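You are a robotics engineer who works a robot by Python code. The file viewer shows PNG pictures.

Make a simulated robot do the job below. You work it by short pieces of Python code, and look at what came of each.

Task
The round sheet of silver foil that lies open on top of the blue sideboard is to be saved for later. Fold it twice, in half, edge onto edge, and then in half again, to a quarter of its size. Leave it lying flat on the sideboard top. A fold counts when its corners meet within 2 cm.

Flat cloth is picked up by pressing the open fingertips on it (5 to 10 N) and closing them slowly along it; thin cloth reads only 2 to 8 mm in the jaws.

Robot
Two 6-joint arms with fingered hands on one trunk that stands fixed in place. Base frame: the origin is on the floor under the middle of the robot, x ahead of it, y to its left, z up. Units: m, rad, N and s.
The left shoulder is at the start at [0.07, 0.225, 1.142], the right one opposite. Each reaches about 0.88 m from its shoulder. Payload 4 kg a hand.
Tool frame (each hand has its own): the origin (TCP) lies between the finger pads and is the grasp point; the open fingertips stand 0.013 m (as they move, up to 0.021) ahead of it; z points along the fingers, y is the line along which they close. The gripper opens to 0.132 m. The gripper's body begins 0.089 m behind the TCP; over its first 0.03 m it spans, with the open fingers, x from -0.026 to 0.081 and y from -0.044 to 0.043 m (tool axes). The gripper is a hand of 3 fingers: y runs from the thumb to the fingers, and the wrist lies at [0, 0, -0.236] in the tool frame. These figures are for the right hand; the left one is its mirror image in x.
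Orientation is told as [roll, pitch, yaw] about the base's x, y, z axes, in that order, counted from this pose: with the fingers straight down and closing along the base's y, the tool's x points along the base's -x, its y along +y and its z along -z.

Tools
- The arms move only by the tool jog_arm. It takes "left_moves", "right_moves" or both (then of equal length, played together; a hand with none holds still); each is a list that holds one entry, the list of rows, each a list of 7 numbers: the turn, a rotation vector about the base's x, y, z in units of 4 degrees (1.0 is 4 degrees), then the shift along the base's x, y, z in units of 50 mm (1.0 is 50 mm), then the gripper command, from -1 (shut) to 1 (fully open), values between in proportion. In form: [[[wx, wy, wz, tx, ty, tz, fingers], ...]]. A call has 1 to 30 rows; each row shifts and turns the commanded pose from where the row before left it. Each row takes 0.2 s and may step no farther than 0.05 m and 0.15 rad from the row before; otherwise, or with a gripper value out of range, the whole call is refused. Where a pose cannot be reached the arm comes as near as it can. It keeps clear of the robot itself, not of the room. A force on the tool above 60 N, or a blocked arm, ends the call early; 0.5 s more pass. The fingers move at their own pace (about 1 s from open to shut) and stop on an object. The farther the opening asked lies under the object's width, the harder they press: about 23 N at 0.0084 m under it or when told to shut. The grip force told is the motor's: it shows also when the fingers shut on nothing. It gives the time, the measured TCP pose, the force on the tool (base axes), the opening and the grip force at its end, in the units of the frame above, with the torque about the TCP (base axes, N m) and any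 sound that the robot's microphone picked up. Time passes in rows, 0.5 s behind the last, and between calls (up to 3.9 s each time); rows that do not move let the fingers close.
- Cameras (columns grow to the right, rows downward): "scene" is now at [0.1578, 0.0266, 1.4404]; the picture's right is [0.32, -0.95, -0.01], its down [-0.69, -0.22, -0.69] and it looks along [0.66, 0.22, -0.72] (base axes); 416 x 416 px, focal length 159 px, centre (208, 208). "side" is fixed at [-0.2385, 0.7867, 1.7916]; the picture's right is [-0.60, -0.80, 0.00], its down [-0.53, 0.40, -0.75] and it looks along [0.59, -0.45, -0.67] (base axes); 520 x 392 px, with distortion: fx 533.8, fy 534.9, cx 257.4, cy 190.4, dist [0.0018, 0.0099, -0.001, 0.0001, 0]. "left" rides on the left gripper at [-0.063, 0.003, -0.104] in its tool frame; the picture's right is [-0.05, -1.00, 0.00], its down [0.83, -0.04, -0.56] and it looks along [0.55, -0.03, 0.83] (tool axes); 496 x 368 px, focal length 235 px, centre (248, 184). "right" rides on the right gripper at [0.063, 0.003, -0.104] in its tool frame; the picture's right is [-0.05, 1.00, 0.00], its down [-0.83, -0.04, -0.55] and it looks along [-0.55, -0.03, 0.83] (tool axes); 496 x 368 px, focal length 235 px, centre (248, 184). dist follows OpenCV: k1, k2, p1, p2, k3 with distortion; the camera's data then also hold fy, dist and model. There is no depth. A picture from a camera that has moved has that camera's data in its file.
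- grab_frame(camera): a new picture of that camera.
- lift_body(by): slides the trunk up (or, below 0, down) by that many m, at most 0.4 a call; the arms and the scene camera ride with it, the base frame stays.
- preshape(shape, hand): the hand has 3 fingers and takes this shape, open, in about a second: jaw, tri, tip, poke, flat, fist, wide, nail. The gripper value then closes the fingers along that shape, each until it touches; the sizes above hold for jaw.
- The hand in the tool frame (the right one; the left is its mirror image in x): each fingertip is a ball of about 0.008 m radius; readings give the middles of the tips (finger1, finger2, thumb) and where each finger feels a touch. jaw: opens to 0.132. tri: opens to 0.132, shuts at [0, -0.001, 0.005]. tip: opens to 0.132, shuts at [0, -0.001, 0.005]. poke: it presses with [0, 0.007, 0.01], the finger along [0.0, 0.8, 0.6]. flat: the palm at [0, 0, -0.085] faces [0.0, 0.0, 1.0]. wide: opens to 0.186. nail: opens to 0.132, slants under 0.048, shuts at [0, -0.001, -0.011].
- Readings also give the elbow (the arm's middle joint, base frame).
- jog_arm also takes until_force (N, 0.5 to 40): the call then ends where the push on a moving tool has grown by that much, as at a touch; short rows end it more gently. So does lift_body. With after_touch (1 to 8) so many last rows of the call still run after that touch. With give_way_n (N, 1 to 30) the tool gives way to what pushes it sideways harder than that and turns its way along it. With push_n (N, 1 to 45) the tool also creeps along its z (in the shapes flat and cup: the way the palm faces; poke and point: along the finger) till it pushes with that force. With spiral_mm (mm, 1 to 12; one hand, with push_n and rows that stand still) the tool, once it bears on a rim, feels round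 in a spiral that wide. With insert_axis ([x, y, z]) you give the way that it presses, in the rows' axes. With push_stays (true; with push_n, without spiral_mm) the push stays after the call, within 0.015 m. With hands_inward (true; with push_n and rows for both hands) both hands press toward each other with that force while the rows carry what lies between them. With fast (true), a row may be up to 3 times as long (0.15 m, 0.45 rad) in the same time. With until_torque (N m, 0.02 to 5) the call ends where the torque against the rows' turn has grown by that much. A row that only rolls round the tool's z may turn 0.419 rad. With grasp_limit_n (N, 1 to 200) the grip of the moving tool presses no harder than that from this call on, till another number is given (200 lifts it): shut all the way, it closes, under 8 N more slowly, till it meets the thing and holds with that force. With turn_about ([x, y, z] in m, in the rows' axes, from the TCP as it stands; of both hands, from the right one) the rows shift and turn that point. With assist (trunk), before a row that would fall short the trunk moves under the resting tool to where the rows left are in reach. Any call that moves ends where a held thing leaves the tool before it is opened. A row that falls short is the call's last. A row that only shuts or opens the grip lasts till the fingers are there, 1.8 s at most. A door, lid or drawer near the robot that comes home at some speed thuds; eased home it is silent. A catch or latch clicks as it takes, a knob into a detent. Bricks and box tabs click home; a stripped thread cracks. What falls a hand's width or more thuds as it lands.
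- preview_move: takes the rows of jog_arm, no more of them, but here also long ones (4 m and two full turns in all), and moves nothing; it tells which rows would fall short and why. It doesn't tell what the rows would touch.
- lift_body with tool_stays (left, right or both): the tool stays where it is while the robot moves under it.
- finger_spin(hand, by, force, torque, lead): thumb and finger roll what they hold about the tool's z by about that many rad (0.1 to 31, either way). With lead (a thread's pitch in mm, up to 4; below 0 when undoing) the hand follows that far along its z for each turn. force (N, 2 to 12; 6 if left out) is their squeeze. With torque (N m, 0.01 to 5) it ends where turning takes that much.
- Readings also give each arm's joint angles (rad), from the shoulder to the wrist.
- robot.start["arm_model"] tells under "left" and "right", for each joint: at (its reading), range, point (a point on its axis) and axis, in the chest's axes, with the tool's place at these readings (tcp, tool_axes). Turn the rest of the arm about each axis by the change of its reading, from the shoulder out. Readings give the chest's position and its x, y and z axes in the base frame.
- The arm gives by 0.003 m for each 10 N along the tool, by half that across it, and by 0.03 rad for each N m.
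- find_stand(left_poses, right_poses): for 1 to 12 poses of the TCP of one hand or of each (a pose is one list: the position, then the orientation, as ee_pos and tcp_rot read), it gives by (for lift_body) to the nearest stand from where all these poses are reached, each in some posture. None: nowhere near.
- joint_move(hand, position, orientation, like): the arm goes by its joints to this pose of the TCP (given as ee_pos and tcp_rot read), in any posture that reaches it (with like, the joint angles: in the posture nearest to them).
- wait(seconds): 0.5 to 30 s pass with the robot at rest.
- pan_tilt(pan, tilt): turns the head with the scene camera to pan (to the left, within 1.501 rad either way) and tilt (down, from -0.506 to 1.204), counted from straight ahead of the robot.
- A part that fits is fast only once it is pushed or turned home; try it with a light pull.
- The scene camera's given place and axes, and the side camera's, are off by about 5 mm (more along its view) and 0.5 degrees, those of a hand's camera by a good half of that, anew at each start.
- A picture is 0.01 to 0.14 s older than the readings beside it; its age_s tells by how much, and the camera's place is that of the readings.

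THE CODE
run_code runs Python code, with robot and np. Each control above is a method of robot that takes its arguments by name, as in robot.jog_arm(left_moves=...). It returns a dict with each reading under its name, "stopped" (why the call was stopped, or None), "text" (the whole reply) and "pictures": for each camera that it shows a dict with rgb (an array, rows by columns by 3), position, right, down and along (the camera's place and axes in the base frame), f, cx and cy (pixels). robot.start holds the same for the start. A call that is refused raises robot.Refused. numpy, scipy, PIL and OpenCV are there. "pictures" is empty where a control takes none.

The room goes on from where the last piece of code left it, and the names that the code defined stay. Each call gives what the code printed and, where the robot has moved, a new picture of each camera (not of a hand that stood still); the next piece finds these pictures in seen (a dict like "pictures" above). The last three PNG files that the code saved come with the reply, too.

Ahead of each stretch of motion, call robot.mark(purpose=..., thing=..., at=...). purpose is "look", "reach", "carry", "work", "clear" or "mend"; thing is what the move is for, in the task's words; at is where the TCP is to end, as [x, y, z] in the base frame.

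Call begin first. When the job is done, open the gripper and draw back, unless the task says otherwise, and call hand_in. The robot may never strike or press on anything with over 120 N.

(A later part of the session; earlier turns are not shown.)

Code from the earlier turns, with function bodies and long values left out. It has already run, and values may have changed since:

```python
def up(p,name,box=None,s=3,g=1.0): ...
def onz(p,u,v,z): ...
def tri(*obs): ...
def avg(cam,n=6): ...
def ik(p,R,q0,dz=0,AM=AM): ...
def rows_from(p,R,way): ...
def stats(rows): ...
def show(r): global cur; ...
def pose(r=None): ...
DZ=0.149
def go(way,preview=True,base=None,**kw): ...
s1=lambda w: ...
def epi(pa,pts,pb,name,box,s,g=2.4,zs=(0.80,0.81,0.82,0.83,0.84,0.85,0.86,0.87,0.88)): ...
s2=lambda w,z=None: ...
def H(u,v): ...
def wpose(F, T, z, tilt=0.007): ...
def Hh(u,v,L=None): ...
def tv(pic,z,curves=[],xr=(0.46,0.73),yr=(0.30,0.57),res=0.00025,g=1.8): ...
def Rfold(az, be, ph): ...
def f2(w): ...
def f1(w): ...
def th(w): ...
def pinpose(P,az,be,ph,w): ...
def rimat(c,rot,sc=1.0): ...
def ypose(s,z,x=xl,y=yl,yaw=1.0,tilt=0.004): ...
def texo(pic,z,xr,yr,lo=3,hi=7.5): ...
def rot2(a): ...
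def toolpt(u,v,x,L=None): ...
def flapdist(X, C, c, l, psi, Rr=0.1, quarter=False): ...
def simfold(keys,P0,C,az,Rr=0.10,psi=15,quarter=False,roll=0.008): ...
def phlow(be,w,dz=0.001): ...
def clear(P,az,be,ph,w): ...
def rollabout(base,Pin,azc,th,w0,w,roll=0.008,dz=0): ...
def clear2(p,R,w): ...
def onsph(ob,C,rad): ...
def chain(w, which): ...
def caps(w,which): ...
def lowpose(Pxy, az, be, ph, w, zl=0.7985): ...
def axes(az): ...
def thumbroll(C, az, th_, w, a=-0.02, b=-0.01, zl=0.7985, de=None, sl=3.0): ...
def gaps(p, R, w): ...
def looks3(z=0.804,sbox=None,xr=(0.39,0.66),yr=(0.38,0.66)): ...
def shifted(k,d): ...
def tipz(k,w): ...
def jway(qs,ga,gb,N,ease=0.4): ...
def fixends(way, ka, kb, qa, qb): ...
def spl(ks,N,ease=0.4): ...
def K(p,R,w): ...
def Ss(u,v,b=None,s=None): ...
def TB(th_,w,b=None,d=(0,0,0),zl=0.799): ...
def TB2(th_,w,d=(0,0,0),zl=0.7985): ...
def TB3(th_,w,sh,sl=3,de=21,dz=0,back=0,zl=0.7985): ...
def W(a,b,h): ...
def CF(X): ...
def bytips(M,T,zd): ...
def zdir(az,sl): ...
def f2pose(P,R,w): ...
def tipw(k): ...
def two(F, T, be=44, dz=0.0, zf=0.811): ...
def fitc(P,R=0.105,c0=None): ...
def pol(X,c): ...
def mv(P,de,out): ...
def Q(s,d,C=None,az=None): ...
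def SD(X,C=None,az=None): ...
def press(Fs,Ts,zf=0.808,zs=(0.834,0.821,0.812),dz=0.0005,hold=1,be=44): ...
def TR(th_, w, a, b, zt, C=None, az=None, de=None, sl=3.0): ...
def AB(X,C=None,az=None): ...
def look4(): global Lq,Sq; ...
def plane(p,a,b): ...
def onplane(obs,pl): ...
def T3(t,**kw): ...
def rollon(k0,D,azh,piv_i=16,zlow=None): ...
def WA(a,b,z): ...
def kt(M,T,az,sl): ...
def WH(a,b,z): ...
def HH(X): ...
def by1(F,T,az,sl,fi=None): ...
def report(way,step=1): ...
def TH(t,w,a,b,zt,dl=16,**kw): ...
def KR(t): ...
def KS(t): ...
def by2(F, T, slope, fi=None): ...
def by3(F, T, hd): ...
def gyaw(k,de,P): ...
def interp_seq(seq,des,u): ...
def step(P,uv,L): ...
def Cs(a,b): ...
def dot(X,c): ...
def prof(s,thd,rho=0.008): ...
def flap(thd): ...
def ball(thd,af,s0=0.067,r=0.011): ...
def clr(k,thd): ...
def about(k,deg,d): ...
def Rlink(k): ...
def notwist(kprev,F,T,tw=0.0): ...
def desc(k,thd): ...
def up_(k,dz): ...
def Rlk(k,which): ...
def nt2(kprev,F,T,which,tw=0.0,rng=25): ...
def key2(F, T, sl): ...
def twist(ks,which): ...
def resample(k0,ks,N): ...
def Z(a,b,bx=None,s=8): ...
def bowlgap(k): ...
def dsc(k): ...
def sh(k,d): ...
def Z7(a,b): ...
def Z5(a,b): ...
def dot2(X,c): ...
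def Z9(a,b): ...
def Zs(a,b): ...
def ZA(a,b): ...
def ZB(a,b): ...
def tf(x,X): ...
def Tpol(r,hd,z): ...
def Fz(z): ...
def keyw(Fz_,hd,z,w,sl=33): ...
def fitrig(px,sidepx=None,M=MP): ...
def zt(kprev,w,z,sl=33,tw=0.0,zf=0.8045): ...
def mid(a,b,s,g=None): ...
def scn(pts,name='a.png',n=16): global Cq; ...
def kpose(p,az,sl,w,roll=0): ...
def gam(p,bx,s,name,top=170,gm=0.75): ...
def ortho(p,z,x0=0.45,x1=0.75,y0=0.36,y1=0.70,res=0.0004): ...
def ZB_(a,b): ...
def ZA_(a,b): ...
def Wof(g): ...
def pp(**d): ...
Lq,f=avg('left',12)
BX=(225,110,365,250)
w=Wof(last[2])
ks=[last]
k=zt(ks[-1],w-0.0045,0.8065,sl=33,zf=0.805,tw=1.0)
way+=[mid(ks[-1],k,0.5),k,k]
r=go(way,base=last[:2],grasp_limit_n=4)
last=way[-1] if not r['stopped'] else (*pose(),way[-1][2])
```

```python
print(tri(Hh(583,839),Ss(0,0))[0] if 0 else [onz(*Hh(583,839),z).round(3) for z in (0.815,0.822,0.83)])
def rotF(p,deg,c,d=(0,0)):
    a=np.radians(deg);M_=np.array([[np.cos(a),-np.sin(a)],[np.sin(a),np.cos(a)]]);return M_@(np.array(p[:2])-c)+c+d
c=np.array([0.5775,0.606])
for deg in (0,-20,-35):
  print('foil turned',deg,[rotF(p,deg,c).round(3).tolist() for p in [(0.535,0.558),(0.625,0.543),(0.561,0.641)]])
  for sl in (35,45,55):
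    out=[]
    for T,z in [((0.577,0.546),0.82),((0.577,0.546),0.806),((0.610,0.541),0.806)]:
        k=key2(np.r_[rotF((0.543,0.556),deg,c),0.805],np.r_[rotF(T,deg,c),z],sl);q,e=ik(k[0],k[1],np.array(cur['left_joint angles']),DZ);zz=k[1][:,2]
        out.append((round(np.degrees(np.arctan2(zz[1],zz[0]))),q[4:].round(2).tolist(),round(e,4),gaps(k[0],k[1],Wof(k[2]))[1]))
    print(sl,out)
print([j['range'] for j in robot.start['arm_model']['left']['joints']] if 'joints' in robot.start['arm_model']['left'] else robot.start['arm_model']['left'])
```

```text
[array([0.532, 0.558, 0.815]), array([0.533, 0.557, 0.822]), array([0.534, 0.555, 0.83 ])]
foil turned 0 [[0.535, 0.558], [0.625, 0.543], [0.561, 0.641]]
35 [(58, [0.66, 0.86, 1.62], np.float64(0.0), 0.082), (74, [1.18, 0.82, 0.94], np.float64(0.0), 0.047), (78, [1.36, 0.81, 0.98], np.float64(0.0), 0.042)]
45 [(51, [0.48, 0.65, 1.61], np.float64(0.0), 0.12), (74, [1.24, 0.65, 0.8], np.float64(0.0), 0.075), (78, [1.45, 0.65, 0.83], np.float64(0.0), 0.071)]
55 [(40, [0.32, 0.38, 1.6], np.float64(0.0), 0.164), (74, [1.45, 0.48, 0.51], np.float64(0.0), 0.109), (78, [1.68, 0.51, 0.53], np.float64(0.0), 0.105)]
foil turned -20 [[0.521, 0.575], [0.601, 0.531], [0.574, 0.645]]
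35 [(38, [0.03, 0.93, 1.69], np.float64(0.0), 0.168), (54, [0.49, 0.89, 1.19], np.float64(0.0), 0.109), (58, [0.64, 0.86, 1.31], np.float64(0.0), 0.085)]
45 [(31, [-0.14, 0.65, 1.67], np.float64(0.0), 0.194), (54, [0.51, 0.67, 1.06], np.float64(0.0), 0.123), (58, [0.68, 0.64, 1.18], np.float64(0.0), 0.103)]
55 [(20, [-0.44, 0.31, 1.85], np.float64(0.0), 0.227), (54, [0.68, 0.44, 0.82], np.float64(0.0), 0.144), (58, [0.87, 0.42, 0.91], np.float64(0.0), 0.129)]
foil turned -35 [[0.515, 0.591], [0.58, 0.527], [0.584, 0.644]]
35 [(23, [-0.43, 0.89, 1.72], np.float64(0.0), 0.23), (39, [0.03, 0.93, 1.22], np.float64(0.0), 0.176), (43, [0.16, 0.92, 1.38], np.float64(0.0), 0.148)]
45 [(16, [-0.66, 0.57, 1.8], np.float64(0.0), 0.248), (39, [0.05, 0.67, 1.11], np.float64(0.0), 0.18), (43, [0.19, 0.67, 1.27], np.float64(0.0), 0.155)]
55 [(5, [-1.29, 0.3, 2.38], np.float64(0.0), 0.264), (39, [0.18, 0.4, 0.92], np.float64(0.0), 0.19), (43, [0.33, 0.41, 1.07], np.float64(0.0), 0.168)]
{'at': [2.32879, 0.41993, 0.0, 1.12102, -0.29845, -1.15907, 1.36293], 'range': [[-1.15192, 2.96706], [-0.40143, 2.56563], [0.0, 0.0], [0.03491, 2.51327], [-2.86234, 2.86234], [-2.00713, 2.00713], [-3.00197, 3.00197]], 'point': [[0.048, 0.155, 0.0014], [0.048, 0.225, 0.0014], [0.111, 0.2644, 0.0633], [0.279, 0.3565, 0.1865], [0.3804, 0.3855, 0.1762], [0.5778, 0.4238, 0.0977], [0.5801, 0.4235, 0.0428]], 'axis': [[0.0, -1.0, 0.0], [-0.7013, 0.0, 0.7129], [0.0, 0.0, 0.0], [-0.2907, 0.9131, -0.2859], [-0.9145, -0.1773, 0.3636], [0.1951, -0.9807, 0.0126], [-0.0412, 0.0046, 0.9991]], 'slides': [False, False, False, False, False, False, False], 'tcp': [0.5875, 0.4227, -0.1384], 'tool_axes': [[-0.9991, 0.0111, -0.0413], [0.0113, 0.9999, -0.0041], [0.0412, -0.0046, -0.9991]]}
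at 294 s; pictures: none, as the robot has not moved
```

```python
Fa=np.array([0.542,0.558]);Ta=np.array([0.580,0.545])
kD=key2(np.r_[Fa,0.805],np.r_[Ta,0.807],42);dsc(kD)
k1=zt(last,0.074,0.810,sl=33,zf=0.8055)
kHv=up_(kD,0.066)
ka=sh(k1,(-0.002,-0.004,0.04));kb=mid(up_(k1,0.075),up_(kD,0.082),0.45);kc=mid(up_(k1,0.075),up_(kD,0.082),0.85)
w2=spl([up_(k1,0.011),ka,kb,kc,kHv],14,0.4)
gg=[k1[2]]*3+list(np.linspace(k1[2],kD[2],9)[1:])+[kD[2]]*3
way=[k1,up_(k1,0.003),up_(k1,0.006),up_(k1,0.011)]+[(k[0],k[1],float(g)) for k,g in zip(w2,gg)]
for k in way: print(tipw(k).round(3).tolist(),gaps(k[0],k[1],Wof(k[2]))[1],bowlgap(k))
print(stats(rows_from(*last[:2],way)))
robot.mark(purpose='reach',thing='silver foil: apex and the arch of its straight edge',at=kHv[0].tolist())
r=go(way[:8],base=last[:2],grasp_limit_n=200);assert not r['stopped'];last=way[7]
LA,f=avg('left',4)
r=go(way[8:],base=last[:2]);last=way[-1] if not r['stopped'] else (*pose(),way[-1][2])
look4();LB=Lq;up(LA,'a.png',s=2.8,g=1.6)
```

```text
[[0.553, 0.571, 0.822], [0.542, 0.558, 0.805], [0.58, 0.545, 0.807]] w 0.021 az 70 sl 42 tkn [0.588 0.527 0.815] fkn [0.524 0.554 0.82 ] [1.62 0.38 0.   1.33 1.09 0.69 0.98] 0.0 0.069
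[[0.59, 0.608, 0.826], [0.577, 0.606, 0.805], [0.609, 0.52, 0.81]] 0.212 0.03
[[0.59, 0.608, 0.829], [0.577, 0.606, 0.808], [0.609, 0.52, 0.813]] 0.212 0.03
[[0.59, 0.608, 0.832], [0.577, 0.606, 0.811], [0.609, 0.52, 0.816]] 0.212 0.03
[[0.59, 0.608, 0.837], [0.577, 0.606, 0.816], [0.609, 0.52, 0.821]] 0.212 0.03
[[0.59, 0.607, 0.848], [0.577, 0.604, 0.828], [0.608, 0.518, 0.832]] 0.211 0.032
[[0.589, 0.605, 0.86], [0.576, 0.603, 0.84], [0.607, 0.516, 0.845]] 0.21 0.033
[[0.587, 0.604, 0.873], [0.574, 0.601, 0.853], [0.607, 0.515, 0.857]] 0.206 0.036
[[0.584, 0.6, 0.883], [0.571, 0.597, 0.863], [0.606, 0.519, 0.867]] 0.197 0.04
[[0.58, 0.596, 0.89], [0.567, 0.592, 0.871], [0.605, 0.523, 0.875]] 0.181 0.045
[[0.576, 0.593, 0.896], [0.562, 0.588, 0.877], [0.603, 0.528, 0.881]] 0.163 0.051
[[0.571, 0.59, 0.901], [0.558, 0.583, 0.882], [0.601, 0.533, 0.886]] 0.143 0.058
[[0.568, 0.586, 0.905], [0.555, 0.578, 0.887], [0.598, 0.537, 0.89]] 0.126 0.063
[[0.565, 0.582, 0.908], [0.553, 0.573, 0.89], [0.594, 0.54, 0.893]] 0.112 0.068
[[0.563, 0.578, 0.909], [0.551, 0.568, 0.891], [0.59, 0.543, 0.894]] 0.099 0.072
[[0.562, 0.574, 0.906], [0.55, 0.563, 0.888], [0.585, 0.545, 0.892]] 0.089 0.074
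[[0.558, 0.573, 0.901], [0.547, 0.561, 0.884], [0.583, 0.545, 0.887]] 0.081 0.073
[[0.555, 0.572, 0.895], [0.544, 0.559, 0.877], [0.581, 0.545, 0.88]] 0.075 0.072
[[0.553, 0.571, 0.888], [0.542, 0.558, 0.871], [0.58, 0.545, 0.873]] 0.071 0.071
n 18 max turn 0.102 max step 0.0128
stopped: None
time 296.4; ee_pos [0.5864, 0.5574, 0.8721]; tcp_rot [0.123, -0.974, 0.246]; wrist_force [0.1, 0.3, -0.2]; torque [0.02, -0.01, 0.03]; width 0.065; grasp_force 0.1; fingertips [[-0.0121, 0.0406, 0.0046], [0.0122, 0.0409, 0.0043], [0.0004, -0.0414, 0.0033]]; joint angles [1.81, 0.815, 0.0, 1.571, -0.342, 0.78, 1.368]; chest position [0.0251, -0.0002, 1.2908]
tips [[0.5827, 0.5986, 0.8823], [0.5691, 0.5955, 0.8624], [0.6028, 0.5196, 0.8671]]
  > left joints allow a turn about the tool's z of: [4.363, -1.571]
stopped: None
time 298.9; ee_pos [0.562, 0.5508, 0.8799]; tcp_rot [0.276, -0.803, 0.855]; wrist_force [-0.5, -0.6, -0.2]; torque [0.01, -0.03, 0.0]; width 0.0204; grasp_force 0.0; fingertips [[-0.0124, 0.0174, 0.0061], [0.0117, 0.0188, 0.0059], [0.0, -0.02, 0.0039]]; joint angles [1.838, 0.449, 0.0, 1.515, 1.063, 0.754, 0.909]; chest position [0.0255, -0.0001, 1.2908]
tips [[0.5543, 0.57, 0.888], [0.5421, 0.5579, 0.8711], [0.5801, 0.5439, 0.8735]]
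  > left joints allow a turn about the tool's z of: [3.84, -2.094]
at 299 s; pictures: scene, left, side, b.png, c.png, a.png
```

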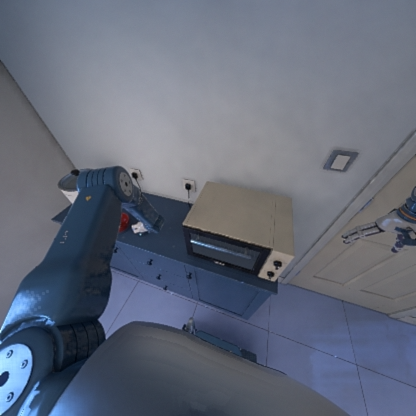

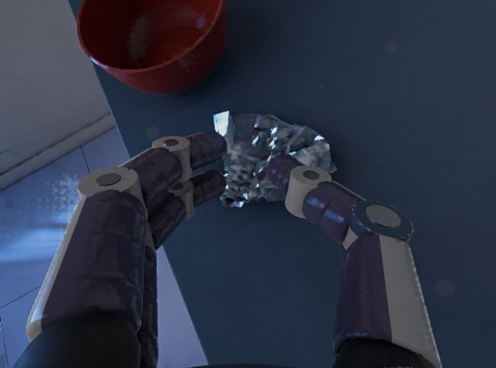

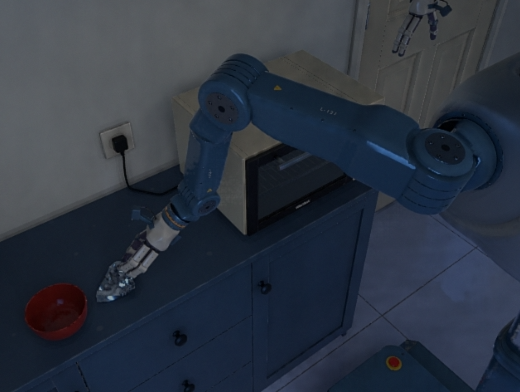

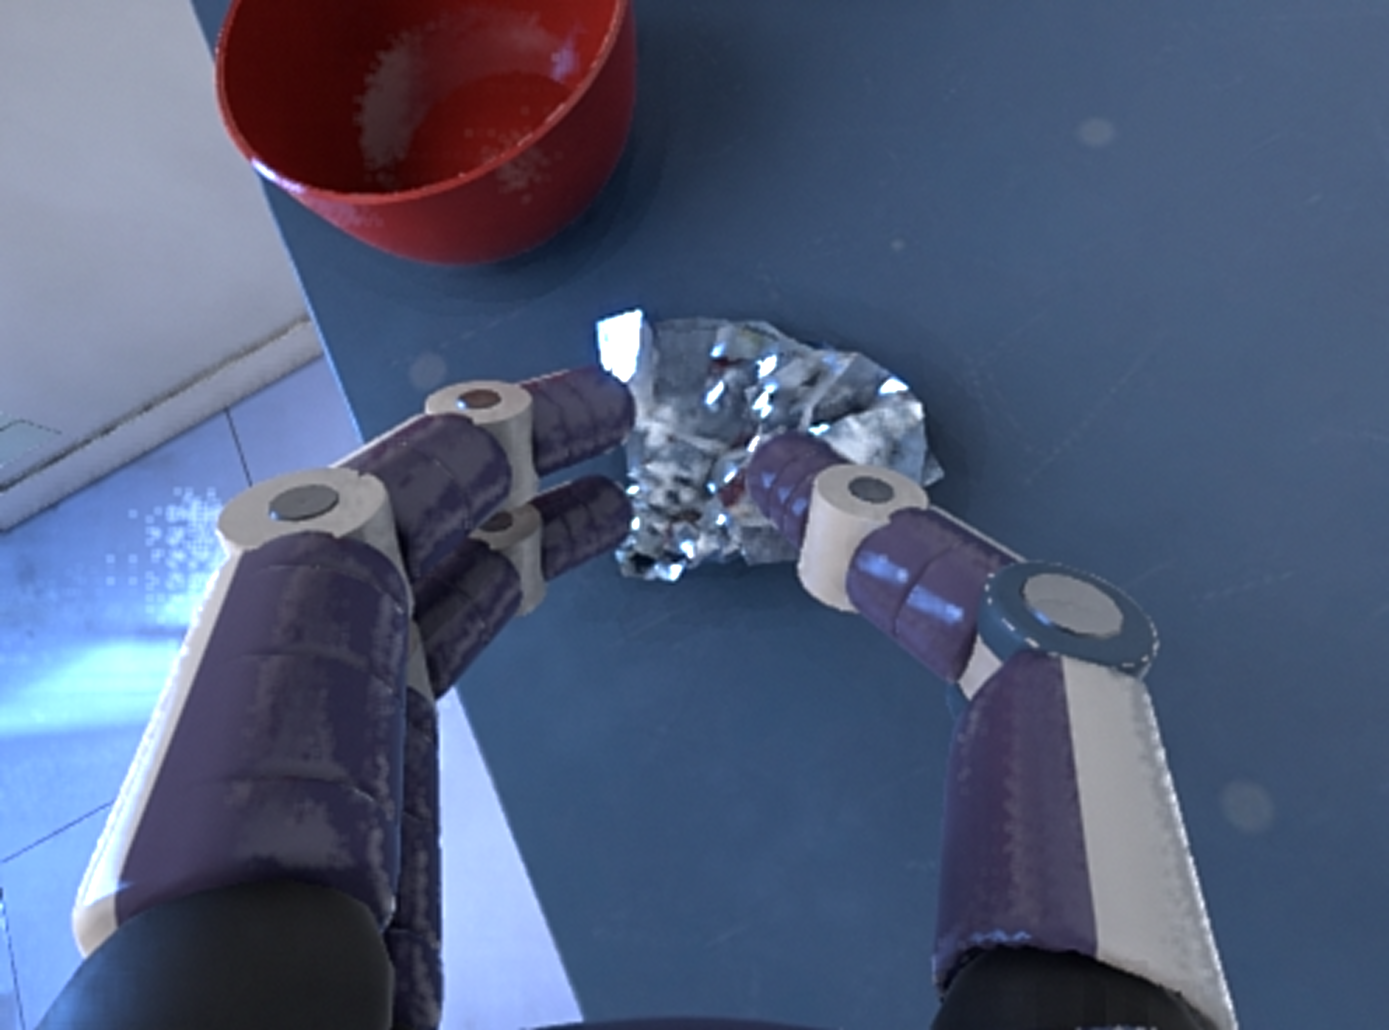

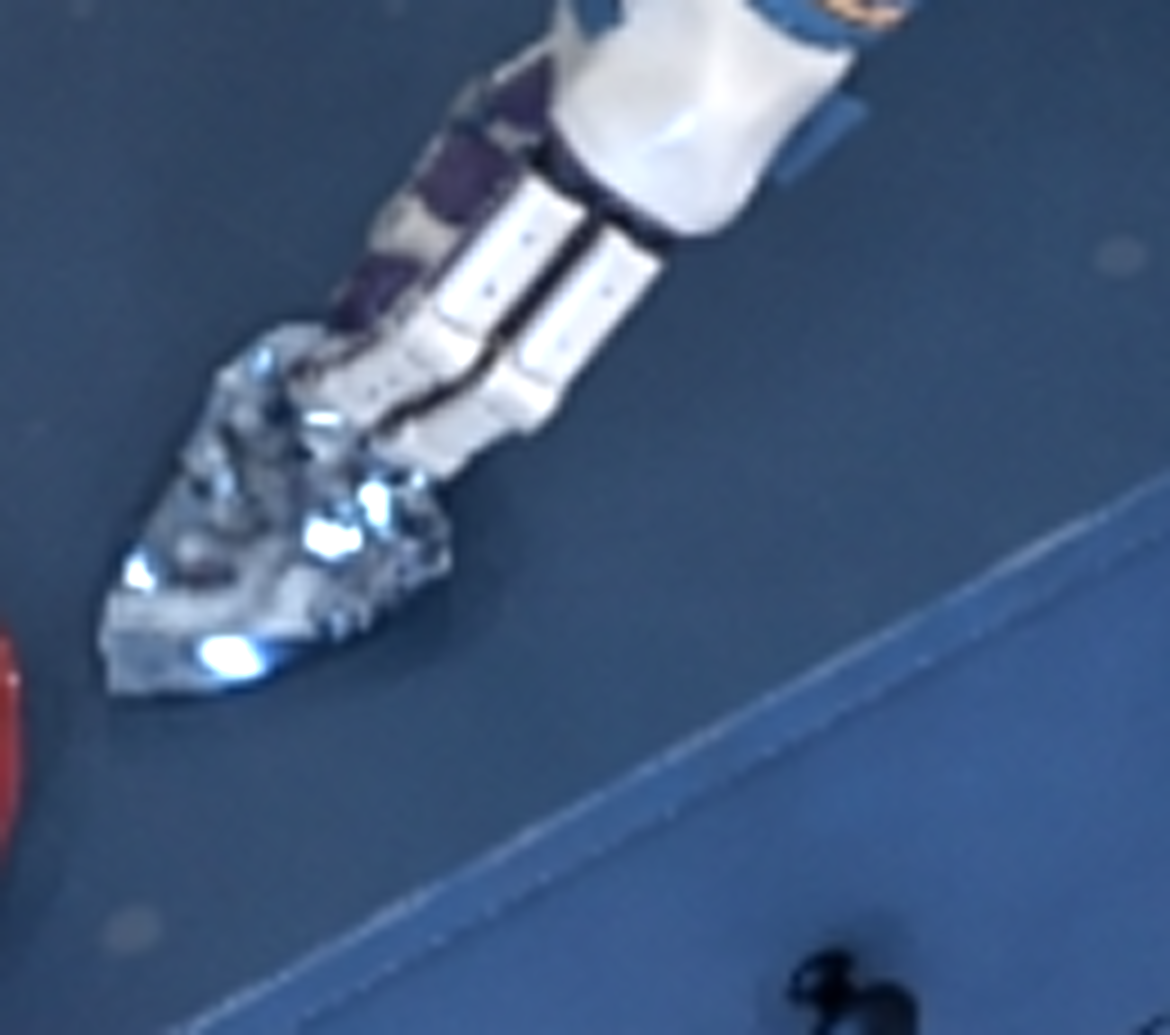

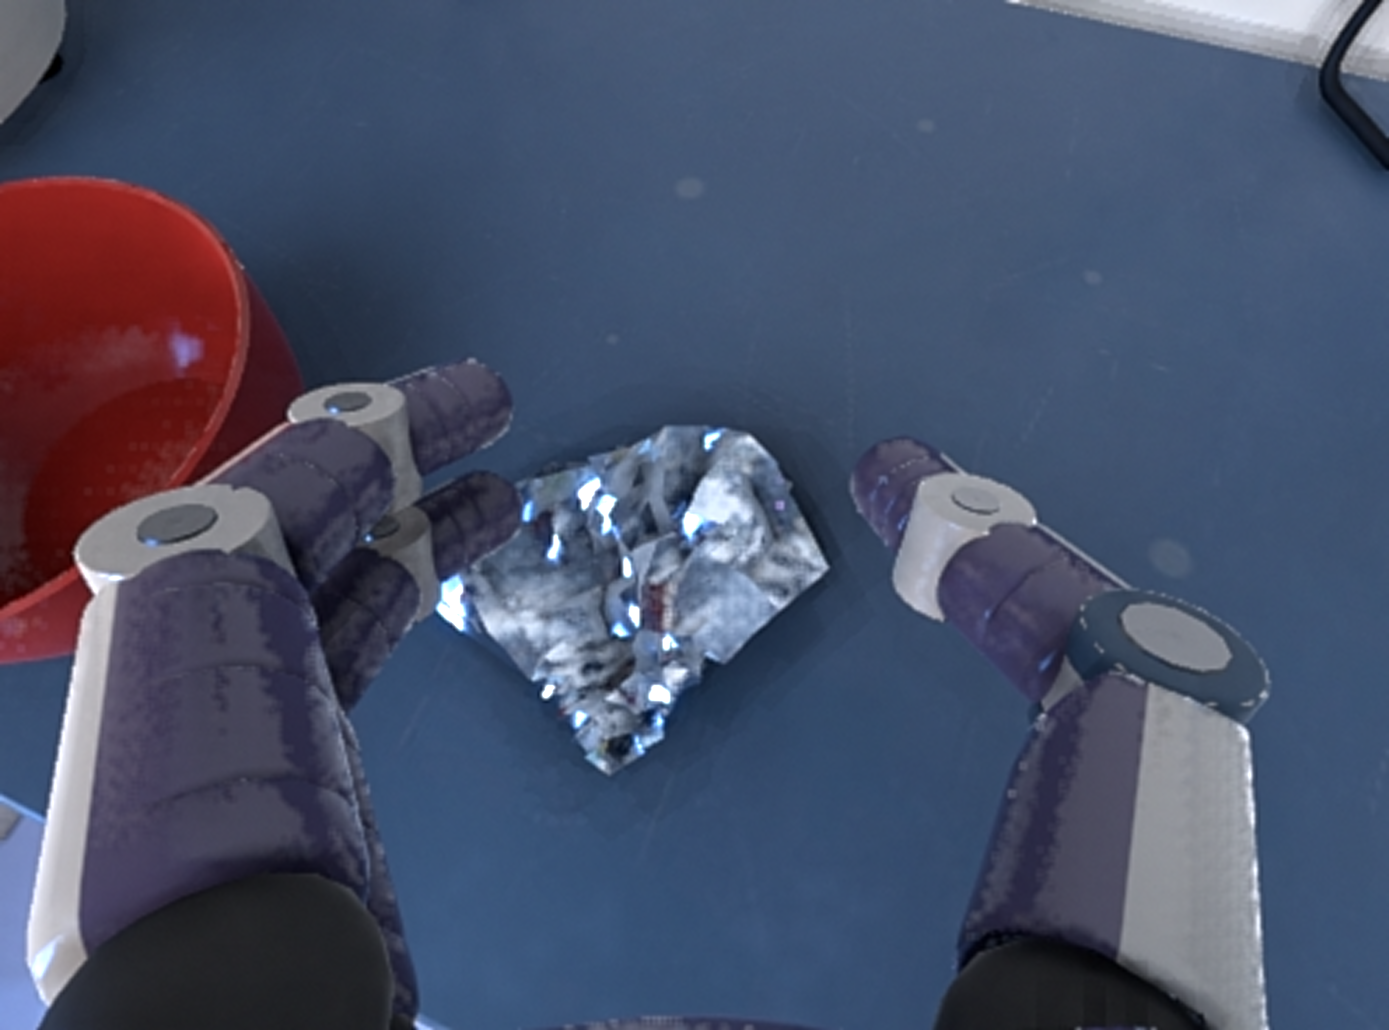

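```python
LB,f=avg('left',12);Lq=LB
BXA=(150,140,310,285);BXB=(200,100,350,220)
gam(LA,BXA,8,'a.png');gam(LB,BXB,9,'b.png')
for n,a,b in [('B',(791,484),(945,474)),('P',(752,434),(922,404)),('Q',(668,426),(857,353)),('H',(722,663),(748,565)),('A',(610,775),(622,573))]:
    X,e=tri(Hh(*a,LA),Hh(*b,LB));print(n,X.round(4),np.round(e,4))
for z in (0.804,0.81,0.82,0.83,0.84): print(z,[onz(*Hh(*p,LA),z).round(3).tolist() for p in [(829,567),(777,609),(791,484)]])
```

```text
B [0.6276 0.5425 0.8017] [0.0005 0.0005]
P [0.62   0.5545 0.8379] [0.0001 0.0001]
Q [0.613  0.5738 0.8406] [0.0004 0.0004]
H [0.5639 0.5406 0.8378] [0.0011 0.0011]
A [0.5344 0.5549 0.8333] [0.0007 0.0007]
0.804 [[0.606, 0.525, 0.804], [0.589, 0.534, 0.804], [0.627, 0.543, 0.804]]
0.81 [[0.604, 0.525, 0.81], [0.588, 0.534, 0.81], [0.624, 0.542, 0.81]]
0.82 [[0.6, 0.525, 0.82], [0.585, 0.534, 0.82], [0.619, 0.542, 0.82]]
0.83 [[0.597, 0.526, 0.83], [0.582, 0.534, 0.83], [0.614, 0.542, 0.83]]
0.84 [[0.593, 0.527, 0.84], [0.58, 0.534, 0.84], [0.609, 0.541, 0.84]]
at 299 s; pictures: a.png, b.png
```

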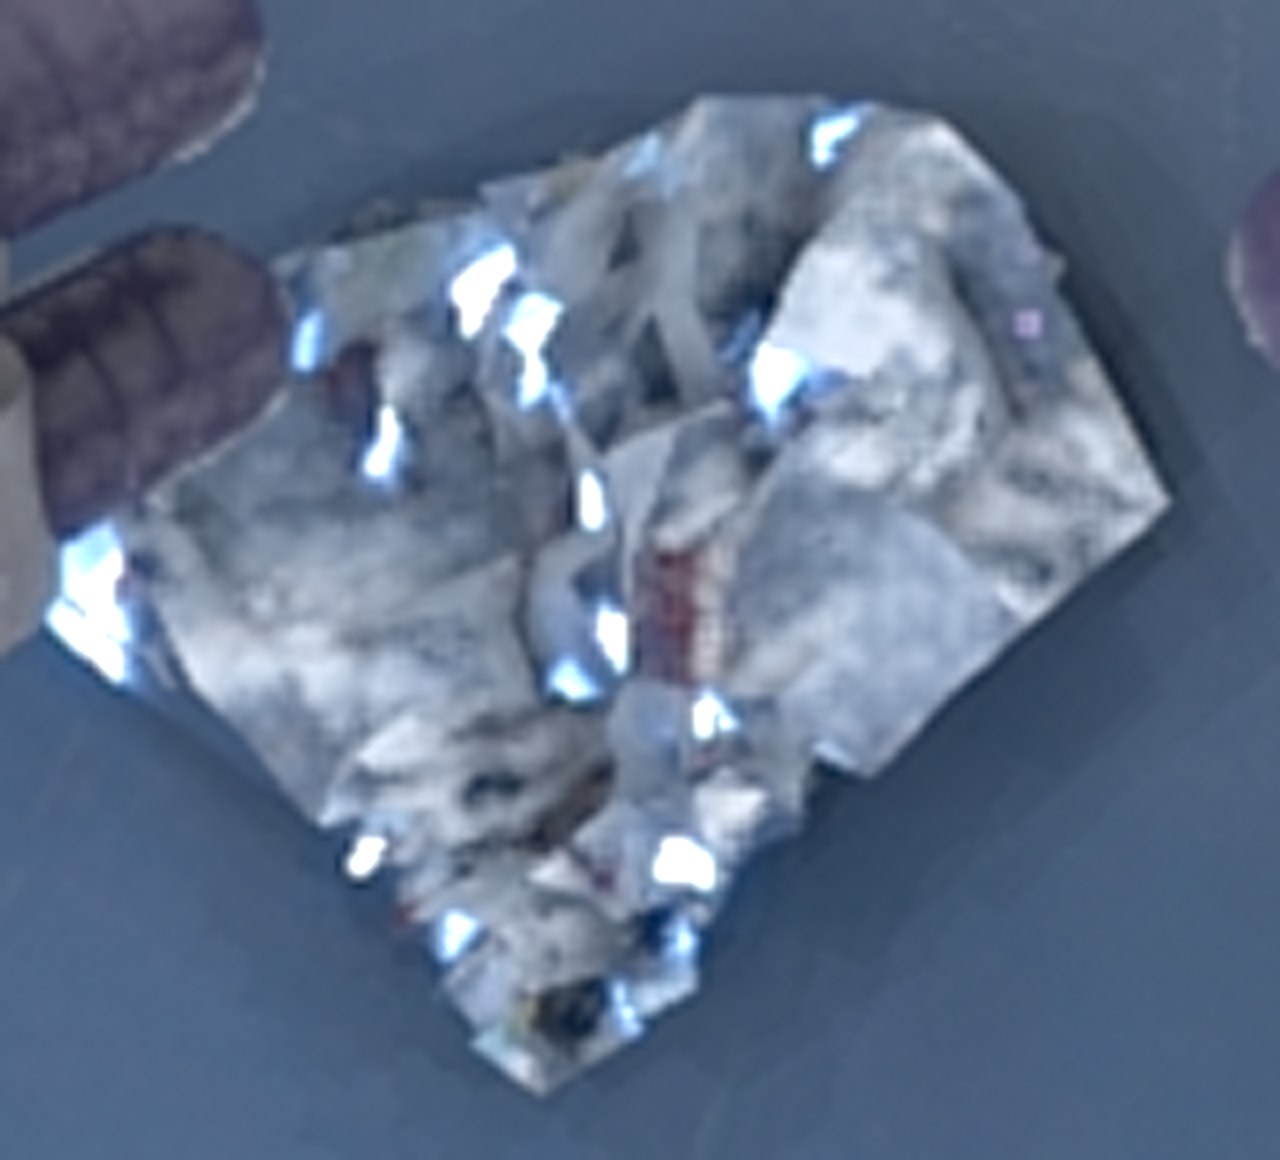

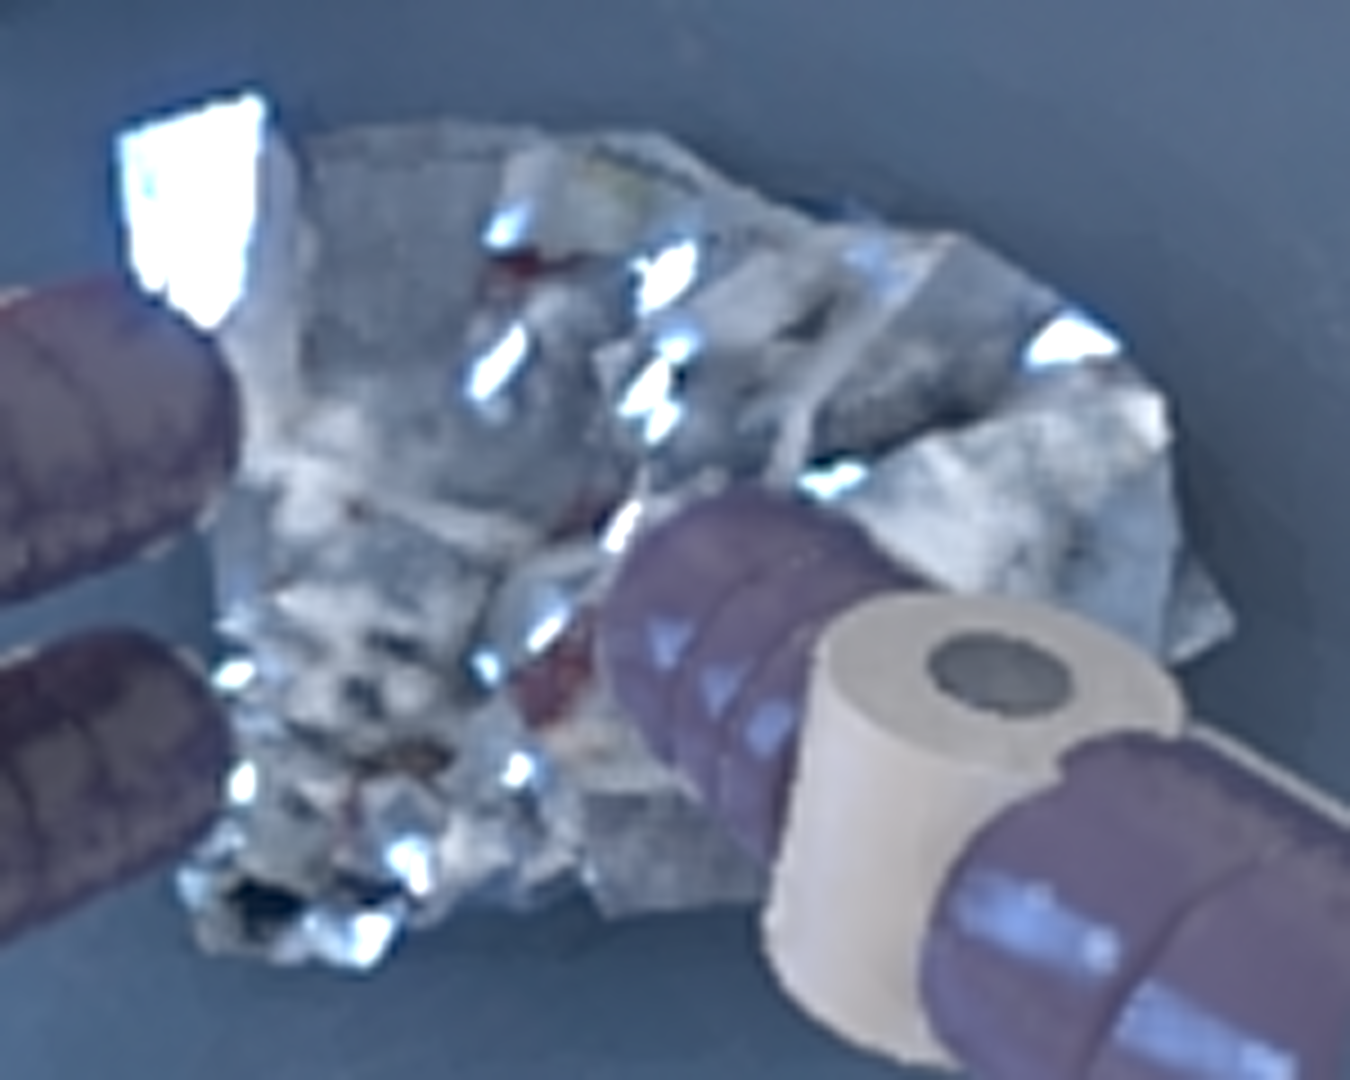

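```python
way=[up_(kD,z) for z in (0.057,0.049,0.043,0.038,0.033,0.028,0.023,0.019)]
robot.mark(purpose='work',thing='silver foil: press the apex and the straight edge flat',at=way[-1][0].tolist())
r=go(way,base=last[:2],grasp_limit_n=4);last=way[-1] if not r['stopped'] else (*pose(),way[-1][2])
look4()
pp(E=(0.604,0.525,0.81),B=(0.6276,0.5425,0.802),P=(0.62,0.5545,0.8379),C=(0.561,0.641,0.81))
```

```text
stopped: None
time 301.5; ee_pos [0.5616, 0.5514, 0.8333]; tcp_rot [0.28, -0.803, 0.855]; wrist_force [0.4, 0.6, -0.2]; torque [0.0, 0.02, -0.03]; width 0.021; grasp_force 0.1; fingertips [[-0.0123, 0.0194, 0.0051], [0.0117, 0.0188, 0.0059], [0.0, -0.02, 0.0039]]; joint angles [1.684, 0.4, 0.0, 1.386, 1.08, 0.71, 0.963]; chest position [0.0252, -0.0, 1.2908]
tips [[0.5519, 0.5708, 0.8425], [0.5416, 0.5585, 0.8246], [0.5797, 0.5445, 0.8269]]
  > left joints allow a turn about the tool's z of: [3.84, -2.094]
{'E': [945.0, 509.0], 'B': [987.0, 402.0], 'P': [965.0, 287.0], 'C': [543.0, 209.0]}
at 302 s; pictures: scene, left, side, b.png, c.png
```

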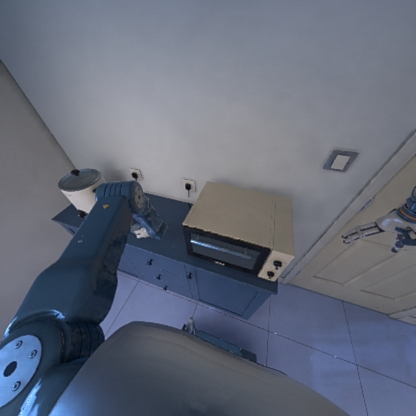

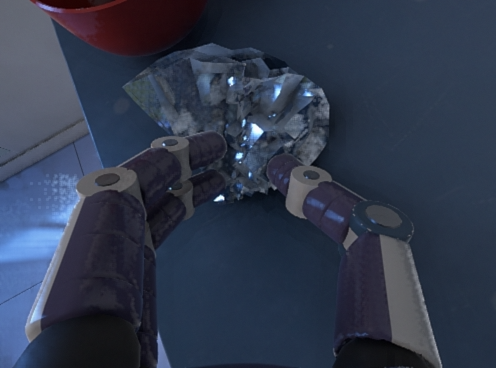

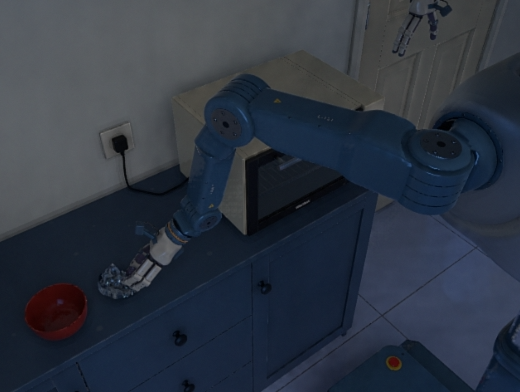

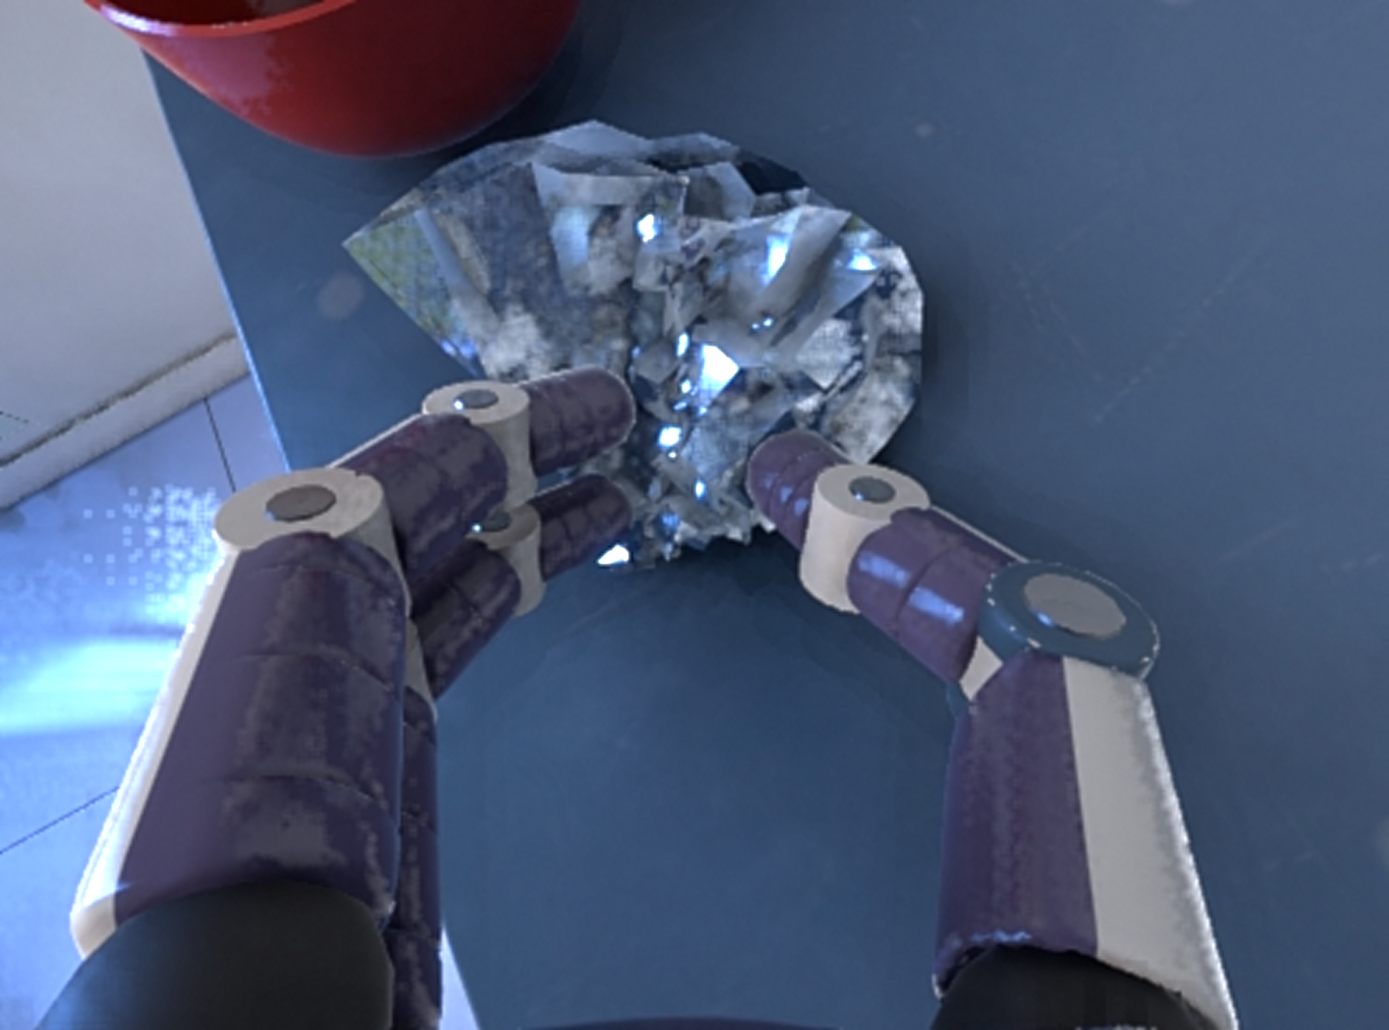

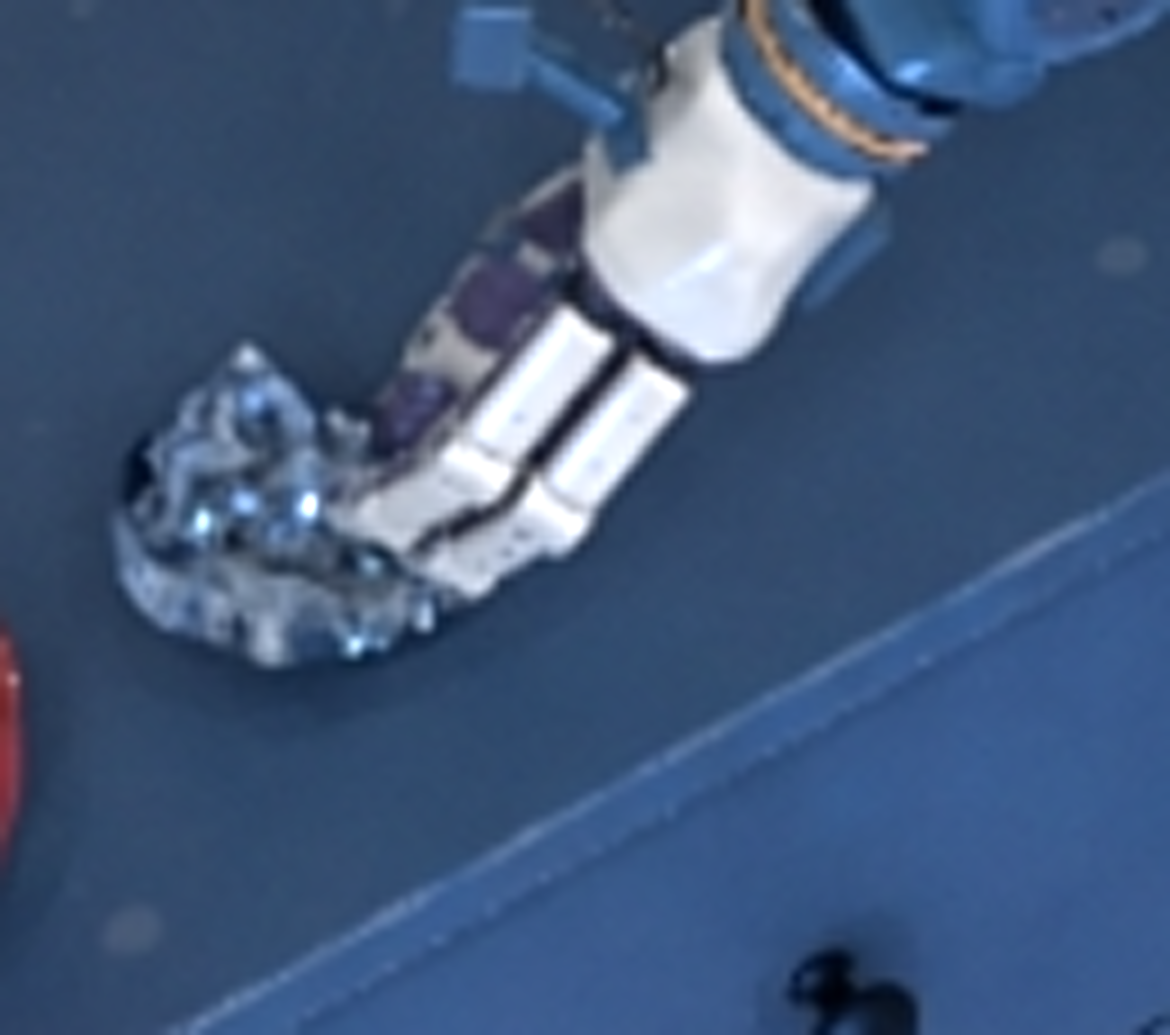

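```python
Fc=(0.577,0.603)
kP=key2(Fz(0.805),np.array([0.612,0.532,0.836]),33);dsc(kP)
kH=up_(kP,0.062)
k0=up_(last,0.036)
ka=up_(last,0.056);kb=mid(up_(last,0.068),up_(kP,0.075),0.4);kc=mid(up_(last,0.068),up_(kP,0.072),0.8)
w2=spl([k0,ka,kb,kc,kH],13,0.4)
gg=[last[2]]*2+list(np.linspace(last[2],kP[2],9)[1:])+[kP[2]]*3
way=[up_(last,z) for z in (0.003,0.007,0.012,0.017,0.022,0.028,0.036)]+[(k[0],k[1],float(g)) for k,g in zip(w2,gg)]
for k in way[6::2]+way[-1:]: print(tipw(k).round(3).tolist(),gaps(k[0],k[1],Wof(k[2]))[1],bowlgap(k))
print(stats(rows_from(*last[:2],way)))
robot.mark(purpose='mend',thing='silver foil: let it settle, then reach its crease and arch',at=kH[0].tolist())
r=go(way[:13],base=last[:2],grasp_limit_n=200);assert not r['stopped'];last=way[12]
LA,f=avg('left',4)
r=go(way[13:],base=last[:2]);last=way[-1] if not r['stopped'] else (*pose(),way[-1][2])
look4();LB=Lq;up(LA,'a.png',s=2.8,g=1.6)
```

```text
[[0.588, 0.613, 0.824], [0.577, 0.603, 0.805], [0.612, 0.532, 0.836]] w 0.067 az 12 sl 33 tkn [0.598 0.521 0.849] fkn [0.556 0.608 0.814] [ 1.58  0.78  0.    1.32 -0.68  0.8   2.06] 0.0 0.022
[[0.553, 0.571, 0.877], [0.542, 0.558, 0.86], [0.58, 0.545, 0.862]] 0.071 0.07
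[[0.553, 0.571, 0.9], [0.542, 0.558, 0.883], [0.58, 0.545, 0.885]] 0.071 0.074
[[0.554, 0.578, 0.911], [0.543, 0.565, 0.894], [0.589, 0.543, 0.897]] 0.089 0.073
[[0.561, 0.588, 0.907], [0.55, 0.577, 0.889], [0.599, 0.539, 0.899]] 0.129 0.062
[[0.568, 0.598, 0.904], [0.557, 0.588, 0.886], [0.606, 0.535, 0.902]] 0.169 0.052
[[0.575, 0.608, 0.9], [0.564, 0.598, 0.881], [0.611, 0.531, 0.905]] 0.202 0.043
[[0.584, 0.611, 0.89], [0.573, 0.602, 0.871], [0.612, 0.532, 0.901]] 0.229 0.034
[[0.588, 0.613, 0.886], [0.577, 0.603, 0.867], [0.612, 0.532, 0.898]] 0.238 0.03
n 20 max turn 0.104 max step 0.0117
stopped: None
time 305.2; ee_pos [0.5738, 0.5575, 0.9013]; tcp_rot [-0.002, -0.838, 0.799]; wrist_force [0.3, -0.5, -0.2]; torque [-0.02, 0.01, 0.03]; width 0.043; grasp_force 0.0; fingertips [[-0.0124, 0.0305, 0.0063], [0.0116, 0.0302, 0.005], [-0.0005, -0.0305, 0.004]]; joint angles [1.979, 0.707, 0.0, 1.679, 0.405, 0.716, 1.155]; chest position [0.025, 0.0003, 1.2908]
tips [[0.561, 0.5881, 0.9063], [0.5494, 0.5757, 0.8893], [0.5979, 0.5386, 0.899]]
  > left joints allow a turn about the tool's z of: [4.189, -1.745]
stopped: None
time 307.1; ee_pos [0.5916, 0.5695, 0.8896]; tcp_rot [-0.432, -0.932, 0.734]; wrist_force [-0.2, 1.2, 0.2]; torque [0.01, 0.03, 0.02]; width 0.0666; grasp_force 0.0; fingertips [[-0.0125, 0.0407, 0.0057], [0.0119, 0.0412, 0.0047], [0.0004, -0.042, 0.0036]]; joint angles [1.864, 0.946, 0.0, 1.504, -0.731, 0.681, 1.855]; chest position [0.0253, 0.0002, 1.2908]
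tips [[0.5872, 0.6121, 0.8864], [0.5754, 0.6026, 0.8672], [0.6094, 0.5322, 0.8978]]
  > left joints allow a turn about the tool's z of: [4.887, -1.047]
at 307 s; pictures: scene, left, side, b.png, c.png, a.png
```

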